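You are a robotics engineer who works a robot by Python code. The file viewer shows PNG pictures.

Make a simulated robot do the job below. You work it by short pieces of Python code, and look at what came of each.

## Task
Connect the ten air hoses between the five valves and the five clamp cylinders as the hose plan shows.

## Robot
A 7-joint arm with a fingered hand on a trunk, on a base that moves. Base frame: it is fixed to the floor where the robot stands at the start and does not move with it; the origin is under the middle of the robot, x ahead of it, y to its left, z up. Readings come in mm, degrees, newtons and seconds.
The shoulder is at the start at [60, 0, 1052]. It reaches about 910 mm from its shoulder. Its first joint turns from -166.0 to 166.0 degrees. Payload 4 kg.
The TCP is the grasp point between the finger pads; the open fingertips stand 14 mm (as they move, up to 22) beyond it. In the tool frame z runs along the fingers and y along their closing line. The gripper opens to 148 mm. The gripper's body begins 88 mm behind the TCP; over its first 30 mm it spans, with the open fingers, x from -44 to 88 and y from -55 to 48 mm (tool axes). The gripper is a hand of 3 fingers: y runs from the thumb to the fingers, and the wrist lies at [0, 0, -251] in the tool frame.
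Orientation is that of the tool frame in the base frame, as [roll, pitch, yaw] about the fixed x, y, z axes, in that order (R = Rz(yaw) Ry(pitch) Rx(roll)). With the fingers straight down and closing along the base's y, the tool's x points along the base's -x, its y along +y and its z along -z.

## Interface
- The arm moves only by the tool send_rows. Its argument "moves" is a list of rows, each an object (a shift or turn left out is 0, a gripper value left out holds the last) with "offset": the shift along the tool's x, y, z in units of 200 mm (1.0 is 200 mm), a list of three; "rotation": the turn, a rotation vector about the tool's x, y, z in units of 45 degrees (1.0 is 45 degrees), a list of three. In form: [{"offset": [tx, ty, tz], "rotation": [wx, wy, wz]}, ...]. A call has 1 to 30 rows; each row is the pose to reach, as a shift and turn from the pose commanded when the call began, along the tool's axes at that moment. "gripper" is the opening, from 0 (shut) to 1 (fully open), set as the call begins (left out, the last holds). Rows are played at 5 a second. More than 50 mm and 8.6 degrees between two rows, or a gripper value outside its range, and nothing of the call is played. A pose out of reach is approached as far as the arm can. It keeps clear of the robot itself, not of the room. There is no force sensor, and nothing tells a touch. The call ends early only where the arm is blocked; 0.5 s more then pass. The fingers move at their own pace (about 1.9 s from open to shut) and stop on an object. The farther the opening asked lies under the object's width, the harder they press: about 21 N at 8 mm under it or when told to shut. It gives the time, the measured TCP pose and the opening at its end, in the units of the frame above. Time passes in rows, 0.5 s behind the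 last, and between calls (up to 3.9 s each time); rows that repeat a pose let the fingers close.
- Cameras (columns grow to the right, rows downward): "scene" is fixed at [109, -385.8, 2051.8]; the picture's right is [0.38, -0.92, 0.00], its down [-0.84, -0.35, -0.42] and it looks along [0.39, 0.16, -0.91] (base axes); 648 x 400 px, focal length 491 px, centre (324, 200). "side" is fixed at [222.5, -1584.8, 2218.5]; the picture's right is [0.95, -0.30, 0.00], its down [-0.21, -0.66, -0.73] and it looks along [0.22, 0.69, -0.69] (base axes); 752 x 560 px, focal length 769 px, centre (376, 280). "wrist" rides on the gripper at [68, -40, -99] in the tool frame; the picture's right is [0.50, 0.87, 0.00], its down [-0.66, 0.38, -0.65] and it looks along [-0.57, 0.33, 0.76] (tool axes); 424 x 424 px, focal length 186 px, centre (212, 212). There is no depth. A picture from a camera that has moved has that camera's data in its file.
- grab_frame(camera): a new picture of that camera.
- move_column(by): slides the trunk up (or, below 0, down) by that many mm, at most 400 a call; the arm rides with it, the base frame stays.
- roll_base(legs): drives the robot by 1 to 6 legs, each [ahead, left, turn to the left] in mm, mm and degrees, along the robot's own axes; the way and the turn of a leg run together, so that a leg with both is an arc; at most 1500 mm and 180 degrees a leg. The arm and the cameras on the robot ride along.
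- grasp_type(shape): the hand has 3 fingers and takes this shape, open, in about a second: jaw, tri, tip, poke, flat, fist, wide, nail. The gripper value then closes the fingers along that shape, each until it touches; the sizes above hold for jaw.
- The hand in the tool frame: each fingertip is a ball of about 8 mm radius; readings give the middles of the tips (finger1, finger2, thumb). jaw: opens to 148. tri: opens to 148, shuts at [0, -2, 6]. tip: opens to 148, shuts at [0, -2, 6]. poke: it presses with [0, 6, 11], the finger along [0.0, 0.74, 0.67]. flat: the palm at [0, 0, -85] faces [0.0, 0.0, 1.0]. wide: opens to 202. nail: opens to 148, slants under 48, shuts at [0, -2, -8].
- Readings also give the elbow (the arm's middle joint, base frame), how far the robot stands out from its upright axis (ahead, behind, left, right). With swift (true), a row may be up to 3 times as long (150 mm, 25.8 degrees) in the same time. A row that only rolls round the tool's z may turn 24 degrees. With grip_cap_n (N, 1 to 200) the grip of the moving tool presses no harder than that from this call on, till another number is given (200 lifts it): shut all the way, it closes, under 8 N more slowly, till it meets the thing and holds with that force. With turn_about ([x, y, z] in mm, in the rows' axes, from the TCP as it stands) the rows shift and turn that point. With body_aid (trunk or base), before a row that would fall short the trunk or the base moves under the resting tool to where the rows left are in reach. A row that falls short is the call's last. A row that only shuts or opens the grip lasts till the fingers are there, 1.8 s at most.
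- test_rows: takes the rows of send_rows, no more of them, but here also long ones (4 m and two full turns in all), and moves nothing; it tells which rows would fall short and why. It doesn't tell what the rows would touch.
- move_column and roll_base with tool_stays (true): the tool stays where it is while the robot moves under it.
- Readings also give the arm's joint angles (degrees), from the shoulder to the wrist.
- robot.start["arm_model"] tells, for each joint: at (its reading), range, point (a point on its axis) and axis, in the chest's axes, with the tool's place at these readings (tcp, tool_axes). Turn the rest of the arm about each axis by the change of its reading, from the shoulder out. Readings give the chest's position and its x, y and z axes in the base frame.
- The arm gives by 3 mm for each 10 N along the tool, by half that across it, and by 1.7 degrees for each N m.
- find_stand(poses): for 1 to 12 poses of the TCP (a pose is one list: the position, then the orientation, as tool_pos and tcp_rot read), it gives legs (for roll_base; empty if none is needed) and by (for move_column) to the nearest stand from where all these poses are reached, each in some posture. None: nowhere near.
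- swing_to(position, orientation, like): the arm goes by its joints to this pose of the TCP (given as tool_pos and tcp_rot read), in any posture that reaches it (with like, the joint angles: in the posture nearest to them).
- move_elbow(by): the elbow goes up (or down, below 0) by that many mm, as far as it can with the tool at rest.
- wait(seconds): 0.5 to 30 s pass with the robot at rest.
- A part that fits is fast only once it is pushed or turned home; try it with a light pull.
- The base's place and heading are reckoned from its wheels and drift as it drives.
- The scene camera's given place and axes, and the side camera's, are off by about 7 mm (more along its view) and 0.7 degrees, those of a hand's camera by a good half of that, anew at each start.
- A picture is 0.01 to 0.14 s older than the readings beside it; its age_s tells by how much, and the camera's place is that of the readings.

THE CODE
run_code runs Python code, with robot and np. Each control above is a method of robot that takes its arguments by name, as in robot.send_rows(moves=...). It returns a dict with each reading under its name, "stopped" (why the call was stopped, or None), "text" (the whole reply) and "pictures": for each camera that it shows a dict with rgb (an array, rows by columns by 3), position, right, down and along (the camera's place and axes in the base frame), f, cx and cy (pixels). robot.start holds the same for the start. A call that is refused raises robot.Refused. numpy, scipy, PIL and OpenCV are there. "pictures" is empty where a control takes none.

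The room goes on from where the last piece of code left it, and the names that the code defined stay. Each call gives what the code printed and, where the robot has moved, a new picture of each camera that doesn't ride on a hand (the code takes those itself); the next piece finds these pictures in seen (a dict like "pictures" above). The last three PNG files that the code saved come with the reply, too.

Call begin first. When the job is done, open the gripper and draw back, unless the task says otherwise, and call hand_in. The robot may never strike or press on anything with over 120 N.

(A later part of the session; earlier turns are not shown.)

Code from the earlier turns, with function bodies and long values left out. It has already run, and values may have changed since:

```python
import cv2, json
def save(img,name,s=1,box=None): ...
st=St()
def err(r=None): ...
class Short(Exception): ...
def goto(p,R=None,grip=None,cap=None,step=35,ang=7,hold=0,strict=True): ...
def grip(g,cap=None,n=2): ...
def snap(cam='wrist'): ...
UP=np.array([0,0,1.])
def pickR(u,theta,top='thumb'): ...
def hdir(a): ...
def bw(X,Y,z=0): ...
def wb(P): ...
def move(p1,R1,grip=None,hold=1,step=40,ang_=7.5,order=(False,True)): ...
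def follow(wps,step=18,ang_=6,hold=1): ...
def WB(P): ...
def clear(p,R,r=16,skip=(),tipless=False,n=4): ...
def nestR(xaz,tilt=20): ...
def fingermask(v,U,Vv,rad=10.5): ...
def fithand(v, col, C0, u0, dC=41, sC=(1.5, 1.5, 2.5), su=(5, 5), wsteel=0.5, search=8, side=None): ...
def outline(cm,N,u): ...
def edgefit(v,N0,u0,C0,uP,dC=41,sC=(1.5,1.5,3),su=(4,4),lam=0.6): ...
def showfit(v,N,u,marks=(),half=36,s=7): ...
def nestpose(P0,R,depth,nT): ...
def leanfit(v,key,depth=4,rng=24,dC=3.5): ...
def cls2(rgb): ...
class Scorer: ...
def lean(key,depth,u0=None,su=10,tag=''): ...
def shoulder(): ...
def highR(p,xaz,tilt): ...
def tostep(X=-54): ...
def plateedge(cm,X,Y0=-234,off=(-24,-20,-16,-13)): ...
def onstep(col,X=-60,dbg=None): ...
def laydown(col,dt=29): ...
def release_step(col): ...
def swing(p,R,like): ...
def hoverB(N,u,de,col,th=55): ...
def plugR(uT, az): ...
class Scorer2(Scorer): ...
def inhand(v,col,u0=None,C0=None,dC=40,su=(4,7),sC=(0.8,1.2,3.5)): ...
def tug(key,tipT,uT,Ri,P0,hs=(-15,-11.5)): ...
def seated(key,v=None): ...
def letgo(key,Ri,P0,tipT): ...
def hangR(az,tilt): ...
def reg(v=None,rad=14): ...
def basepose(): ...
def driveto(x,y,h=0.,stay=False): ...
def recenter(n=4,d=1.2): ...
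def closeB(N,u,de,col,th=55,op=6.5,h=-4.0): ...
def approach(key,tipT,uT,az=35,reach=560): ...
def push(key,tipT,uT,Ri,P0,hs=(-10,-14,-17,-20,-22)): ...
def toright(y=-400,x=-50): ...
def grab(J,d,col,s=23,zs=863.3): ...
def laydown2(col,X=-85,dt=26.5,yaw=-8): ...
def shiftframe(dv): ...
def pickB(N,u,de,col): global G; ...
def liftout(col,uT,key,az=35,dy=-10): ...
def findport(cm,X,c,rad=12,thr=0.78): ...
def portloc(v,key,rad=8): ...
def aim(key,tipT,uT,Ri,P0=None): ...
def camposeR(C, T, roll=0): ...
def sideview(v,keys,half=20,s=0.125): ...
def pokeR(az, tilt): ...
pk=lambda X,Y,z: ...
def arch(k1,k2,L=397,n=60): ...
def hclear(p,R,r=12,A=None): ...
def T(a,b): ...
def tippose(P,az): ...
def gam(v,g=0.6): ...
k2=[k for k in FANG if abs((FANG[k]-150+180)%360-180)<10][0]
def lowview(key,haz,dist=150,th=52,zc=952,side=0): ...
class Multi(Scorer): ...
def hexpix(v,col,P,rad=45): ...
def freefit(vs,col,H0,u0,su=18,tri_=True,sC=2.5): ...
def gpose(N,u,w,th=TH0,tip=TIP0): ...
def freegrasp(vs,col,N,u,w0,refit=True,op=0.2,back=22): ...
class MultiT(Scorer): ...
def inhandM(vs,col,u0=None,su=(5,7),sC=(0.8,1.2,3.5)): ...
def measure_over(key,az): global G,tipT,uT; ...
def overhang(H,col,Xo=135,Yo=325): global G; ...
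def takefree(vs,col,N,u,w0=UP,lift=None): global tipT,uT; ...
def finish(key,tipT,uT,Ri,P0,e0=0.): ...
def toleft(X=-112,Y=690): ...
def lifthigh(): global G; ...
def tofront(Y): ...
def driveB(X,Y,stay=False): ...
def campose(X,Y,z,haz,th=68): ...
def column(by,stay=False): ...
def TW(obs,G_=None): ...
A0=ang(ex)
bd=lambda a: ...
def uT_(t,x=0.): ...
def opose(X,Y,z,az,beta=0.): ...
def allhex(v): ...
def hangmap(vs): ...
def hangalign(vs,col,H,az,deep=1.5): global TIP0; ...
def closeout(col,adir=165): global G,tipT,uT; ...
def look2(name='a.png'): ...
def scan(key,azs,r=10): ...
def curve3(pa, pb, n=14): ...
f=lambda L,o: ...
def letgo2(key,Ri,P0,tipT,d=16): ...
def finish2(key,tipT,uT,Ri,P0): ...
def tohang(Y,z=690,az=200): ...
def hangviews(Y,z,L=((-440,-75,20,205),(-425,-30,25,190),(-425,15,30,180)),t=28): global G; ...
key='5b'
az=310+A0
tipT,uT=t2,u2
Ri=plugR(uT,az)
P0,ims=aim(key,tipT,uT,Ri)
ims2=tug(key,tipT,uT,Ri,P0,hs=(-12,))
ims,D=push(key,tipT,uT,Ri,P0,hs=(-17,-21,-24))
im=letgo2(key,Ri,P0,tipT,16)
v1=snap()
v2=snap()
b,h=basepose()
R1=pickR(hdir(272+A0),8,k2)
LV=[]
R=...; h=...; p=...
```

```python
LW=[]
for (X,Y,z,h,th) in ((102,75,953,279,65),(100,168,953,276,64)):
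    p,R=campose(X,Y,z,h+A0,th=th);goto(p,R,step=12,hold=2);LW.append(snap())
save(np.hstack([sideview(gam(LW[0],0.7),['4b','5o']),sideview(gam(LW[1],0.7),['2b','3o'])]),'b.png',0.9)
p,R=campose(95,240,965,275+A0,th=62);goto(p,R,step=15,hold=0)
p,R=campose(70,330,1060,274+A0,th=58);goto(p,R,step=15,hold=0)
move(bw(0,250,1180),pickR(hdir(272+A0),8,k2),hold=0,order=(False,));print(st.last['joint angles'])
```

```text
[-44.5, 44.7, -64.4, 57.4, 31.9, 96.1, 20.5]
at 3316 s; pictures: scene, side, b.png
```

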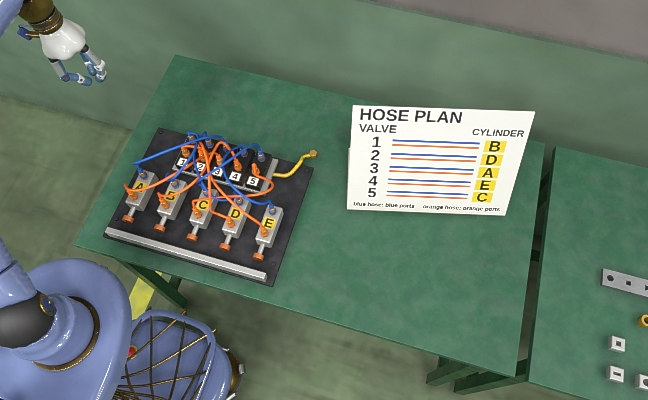

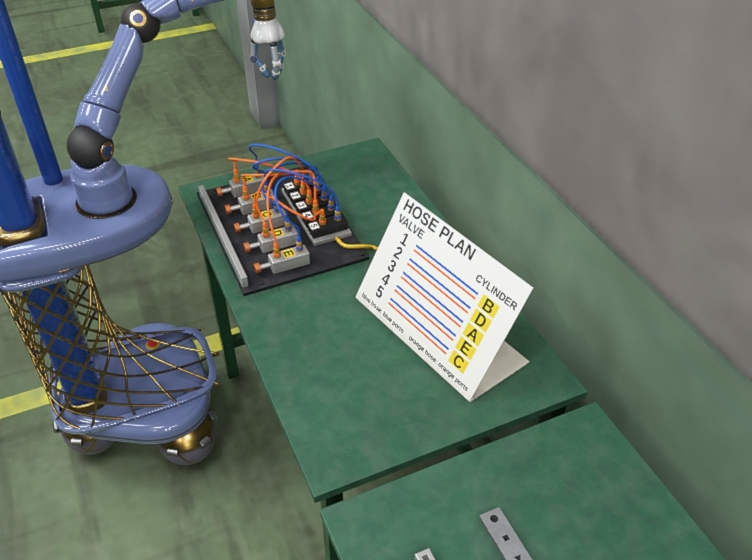

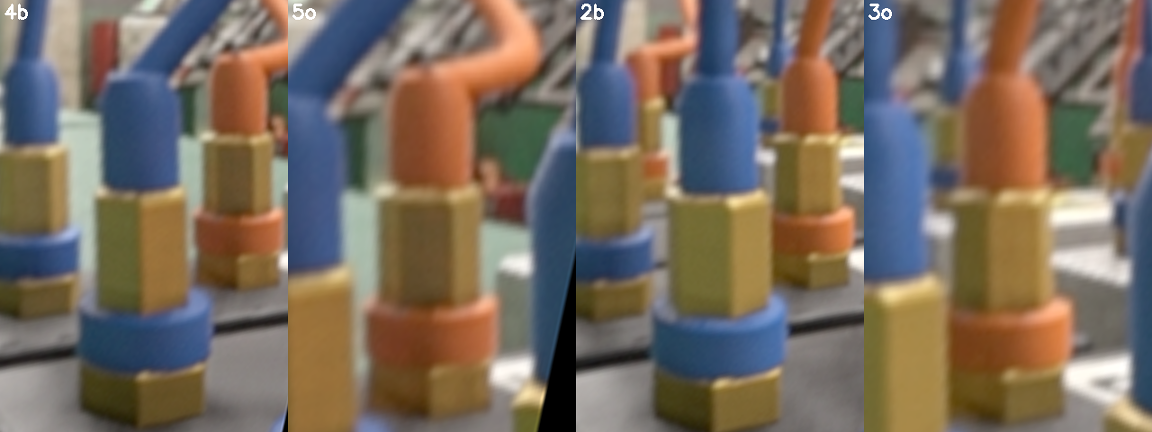

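```python
b,h=basepose();move(b+hdir(h)*520+UP*1215,pickR(hdir(A0),10,k2),hold=0,order=(False,));print(st.last['joint angles'])
driveB(-1000,90)
p,R=campose(-400,135,1080,A0,th=55);move(p,R,hold=0,order=(False,));print(st.last['joint angles'])
LC=[]
for Y in (150,60,-30,-120,-200):
    p,R=campose(-345,Y,962,A0,th=62)
    if Y==-30: driveB(-1000,-60,stay=True)
    print(wb(p),clear(p,R,12,n=2));goto(p,R,step=15,hold=2);LC.append(snap())
save(np.hstack([g['rgb'][::-1,::-1][150:] for g in LC[::2]]),'a.png',1.15)
save(np.vstack([np.hstack([sideview(gam(g,0.75),[k+c],half=22) for g,k in zip(LC,'ABCDE')]) for c in 'ob']),'b.png',0.8)
```

```text
[-45.7, 14.3, -55.9, 86.8, 14.2, 75.3, -71.6]
base [-411.6, 73.7, 6.3]
[-6.5, 27.3, 1.0, 103.5, 44.8, -7.9, -101.1]
[-220.6  150.6  985.2] [('plugAo', 53.8), ('plugBo', 66.8)]
[-220.6   60.6  985.2] [('plugBo', 53.8), ('plugCo', 66.8)]
base [-411.5, -64.8, 6.1]
[-220.6  -29.4  985.2] [('plugCo', 53.9), ('plugDo', 66.7)]
[-220.6 -119.4  985.2] [('plugDo', 53.9), ('plugEo', 66.6)]
[-220.6 -199.4  985.2] [('plugEo', 52.7), ('pEo', 71.8)]
at 3337 s; pictures: scene, side, a.png, b.png
```

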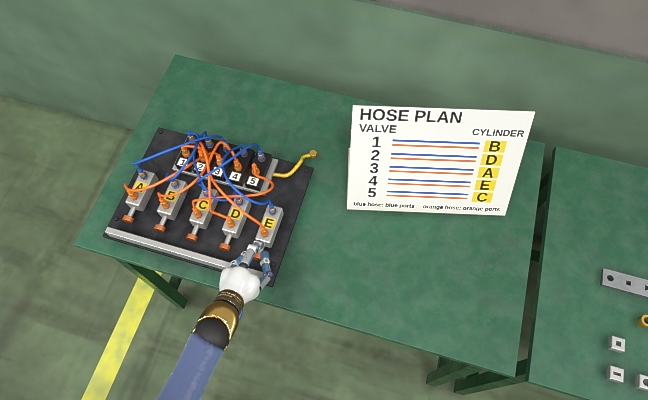

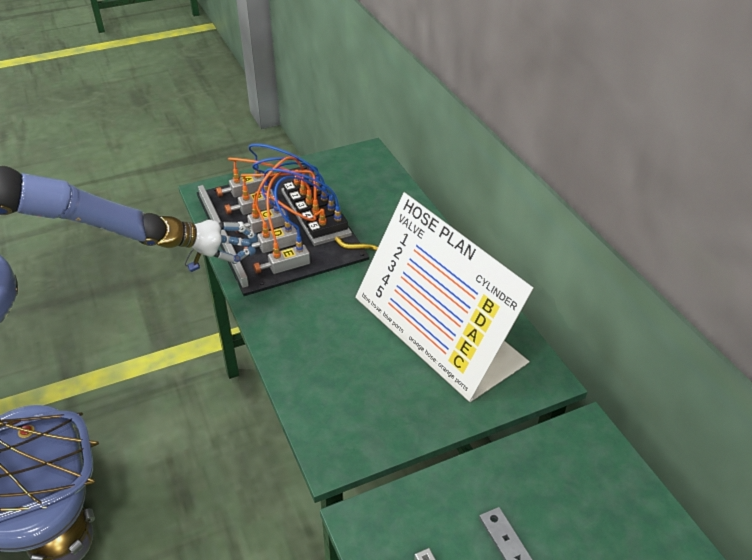

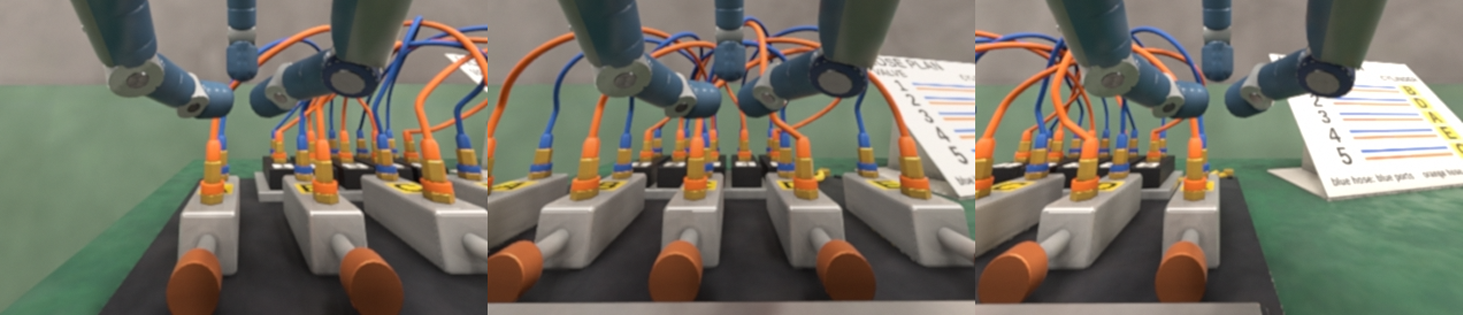

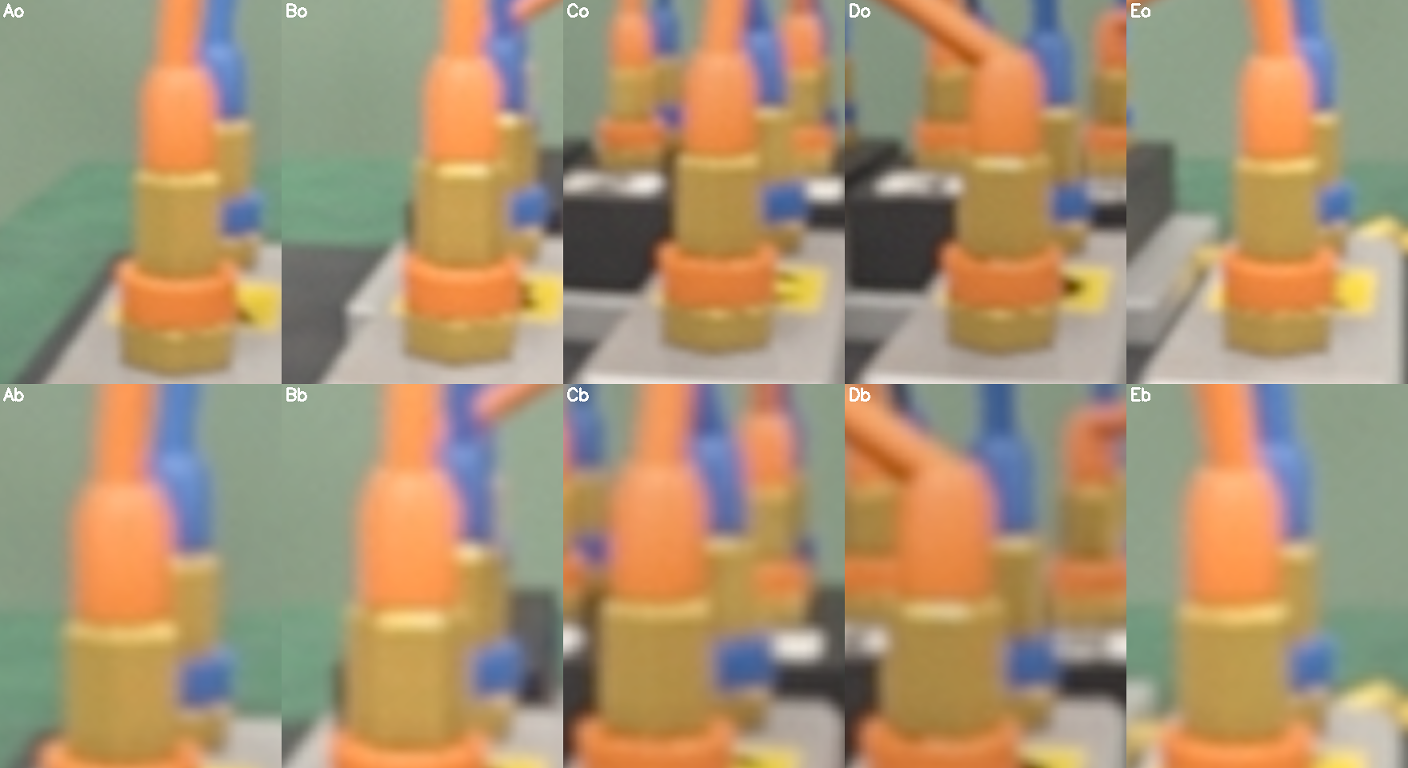

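```python
save(np.hstack([sideview(gam(LC[i],0.75),[k+'b'],half=22) for i,k in zip((1,2,1,2,3),'ABCDE')]),'b.png',0.8)
p,R=campose(-420,-170,1060,A0,th=52);goto(p,R,step=15,hold=0)
b,h=basepose();move(b+hdir(h)*470+UP*1180,pickR(hdir(A0),15,k2),hold=0,order=(False,))
grip(1.0,n=10);driveB(-1080,-60)
r=robot.wait(seconds=4);print(r['finger_gap'],r['tool_pos'],r['stopped'])
s1=robot.grab_frame(camera='scene')['pictures']['scene']['rgb'];s2=robot.grab_frame(camera='side')['pictures']['side']['rgb']
save(np.hstack([cv2.resize(s1[95:300,100:330],None,fx=3.5,fy=3.5,interpolation=cv2.INTER_CUBIC),cv2.resize(s1[40:245,335:545],None,fx=3.5,fy=3.5,interpolation=cv2.INTER_CUBIC)]),'a.png',1)
save(np.hstack([robot.start['pictures']['scene']['rgb'],s1]),'c.png',1.1)
```

```text
base [-491.8, -80.0, 6.6]
147.5 [-18.9, -34.3, 1178.4] None
at 3351 s; pictures: scene, side, b.png, a.png, c.png
```

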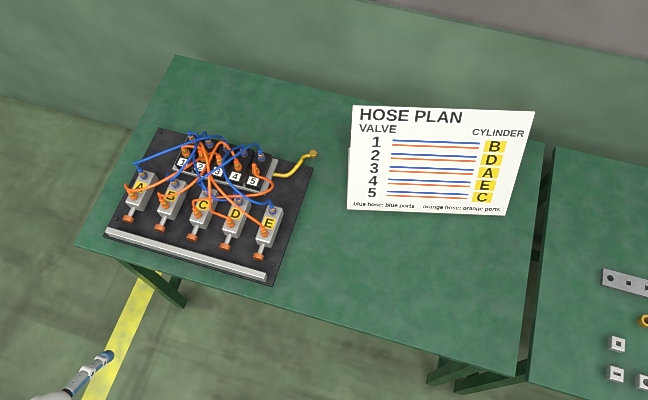

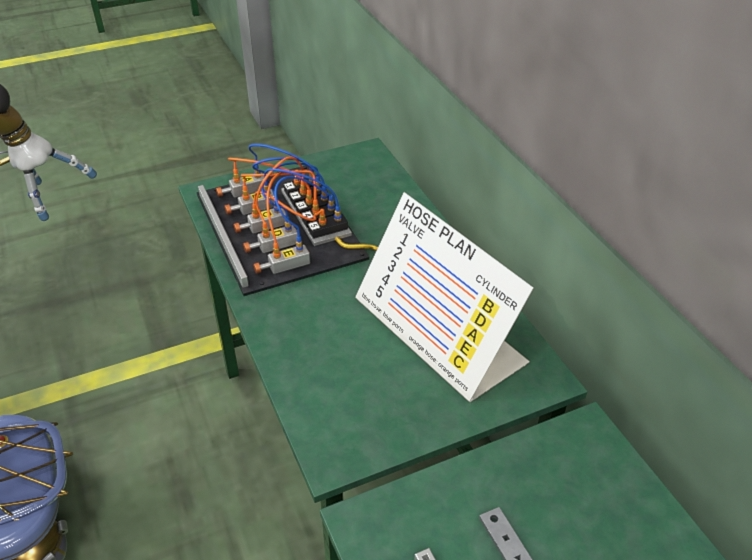

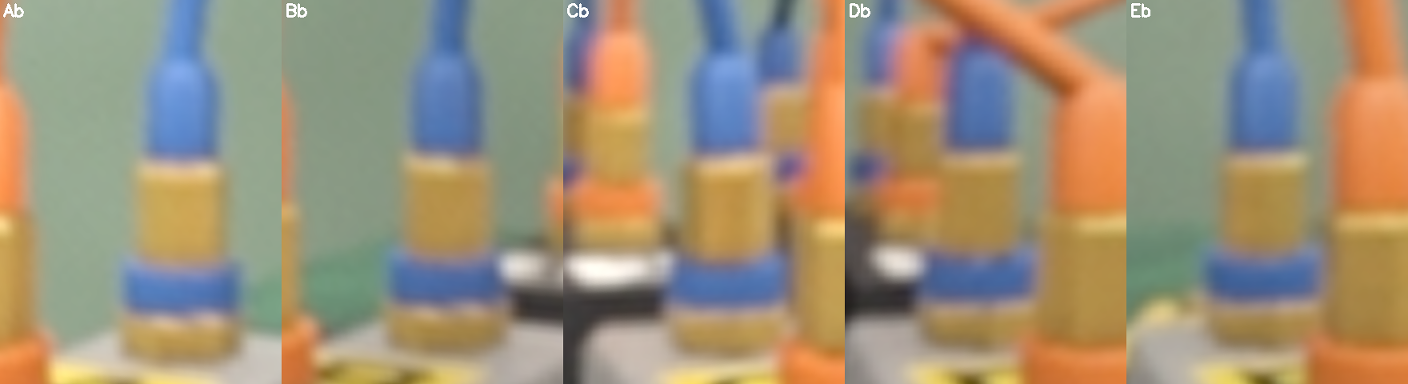

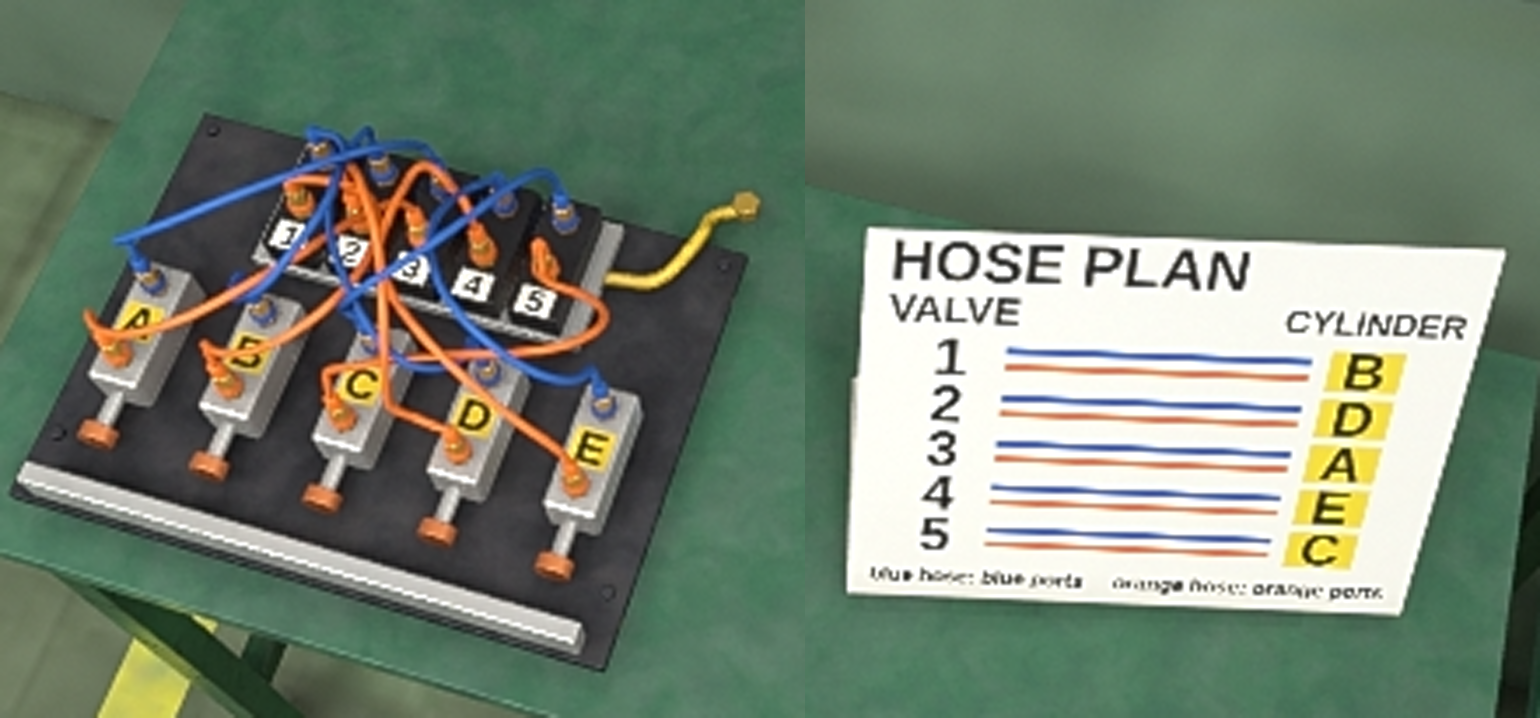

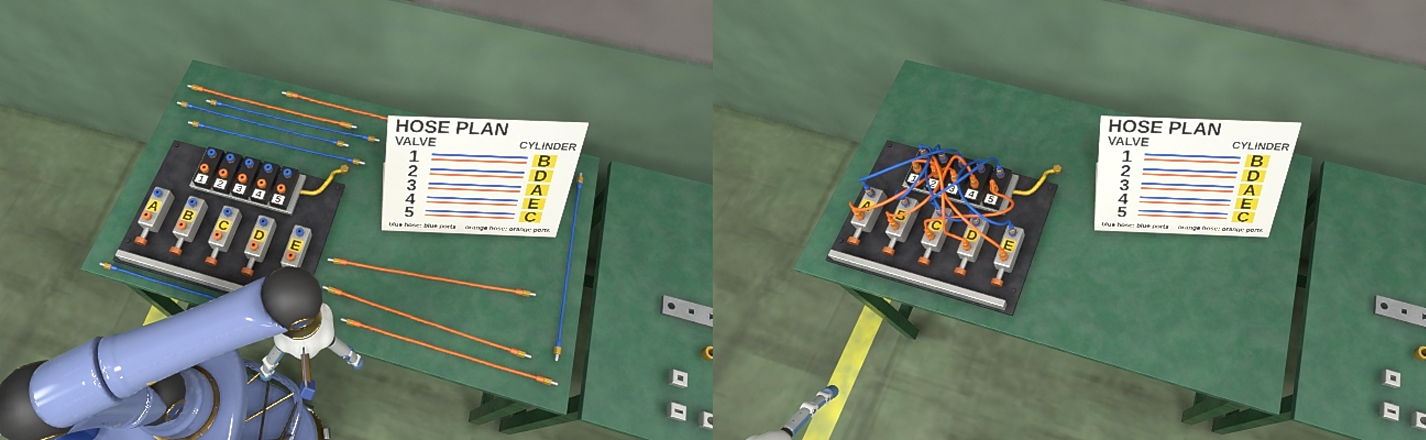

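Request:
hand_in()

```text
Handed in.
```

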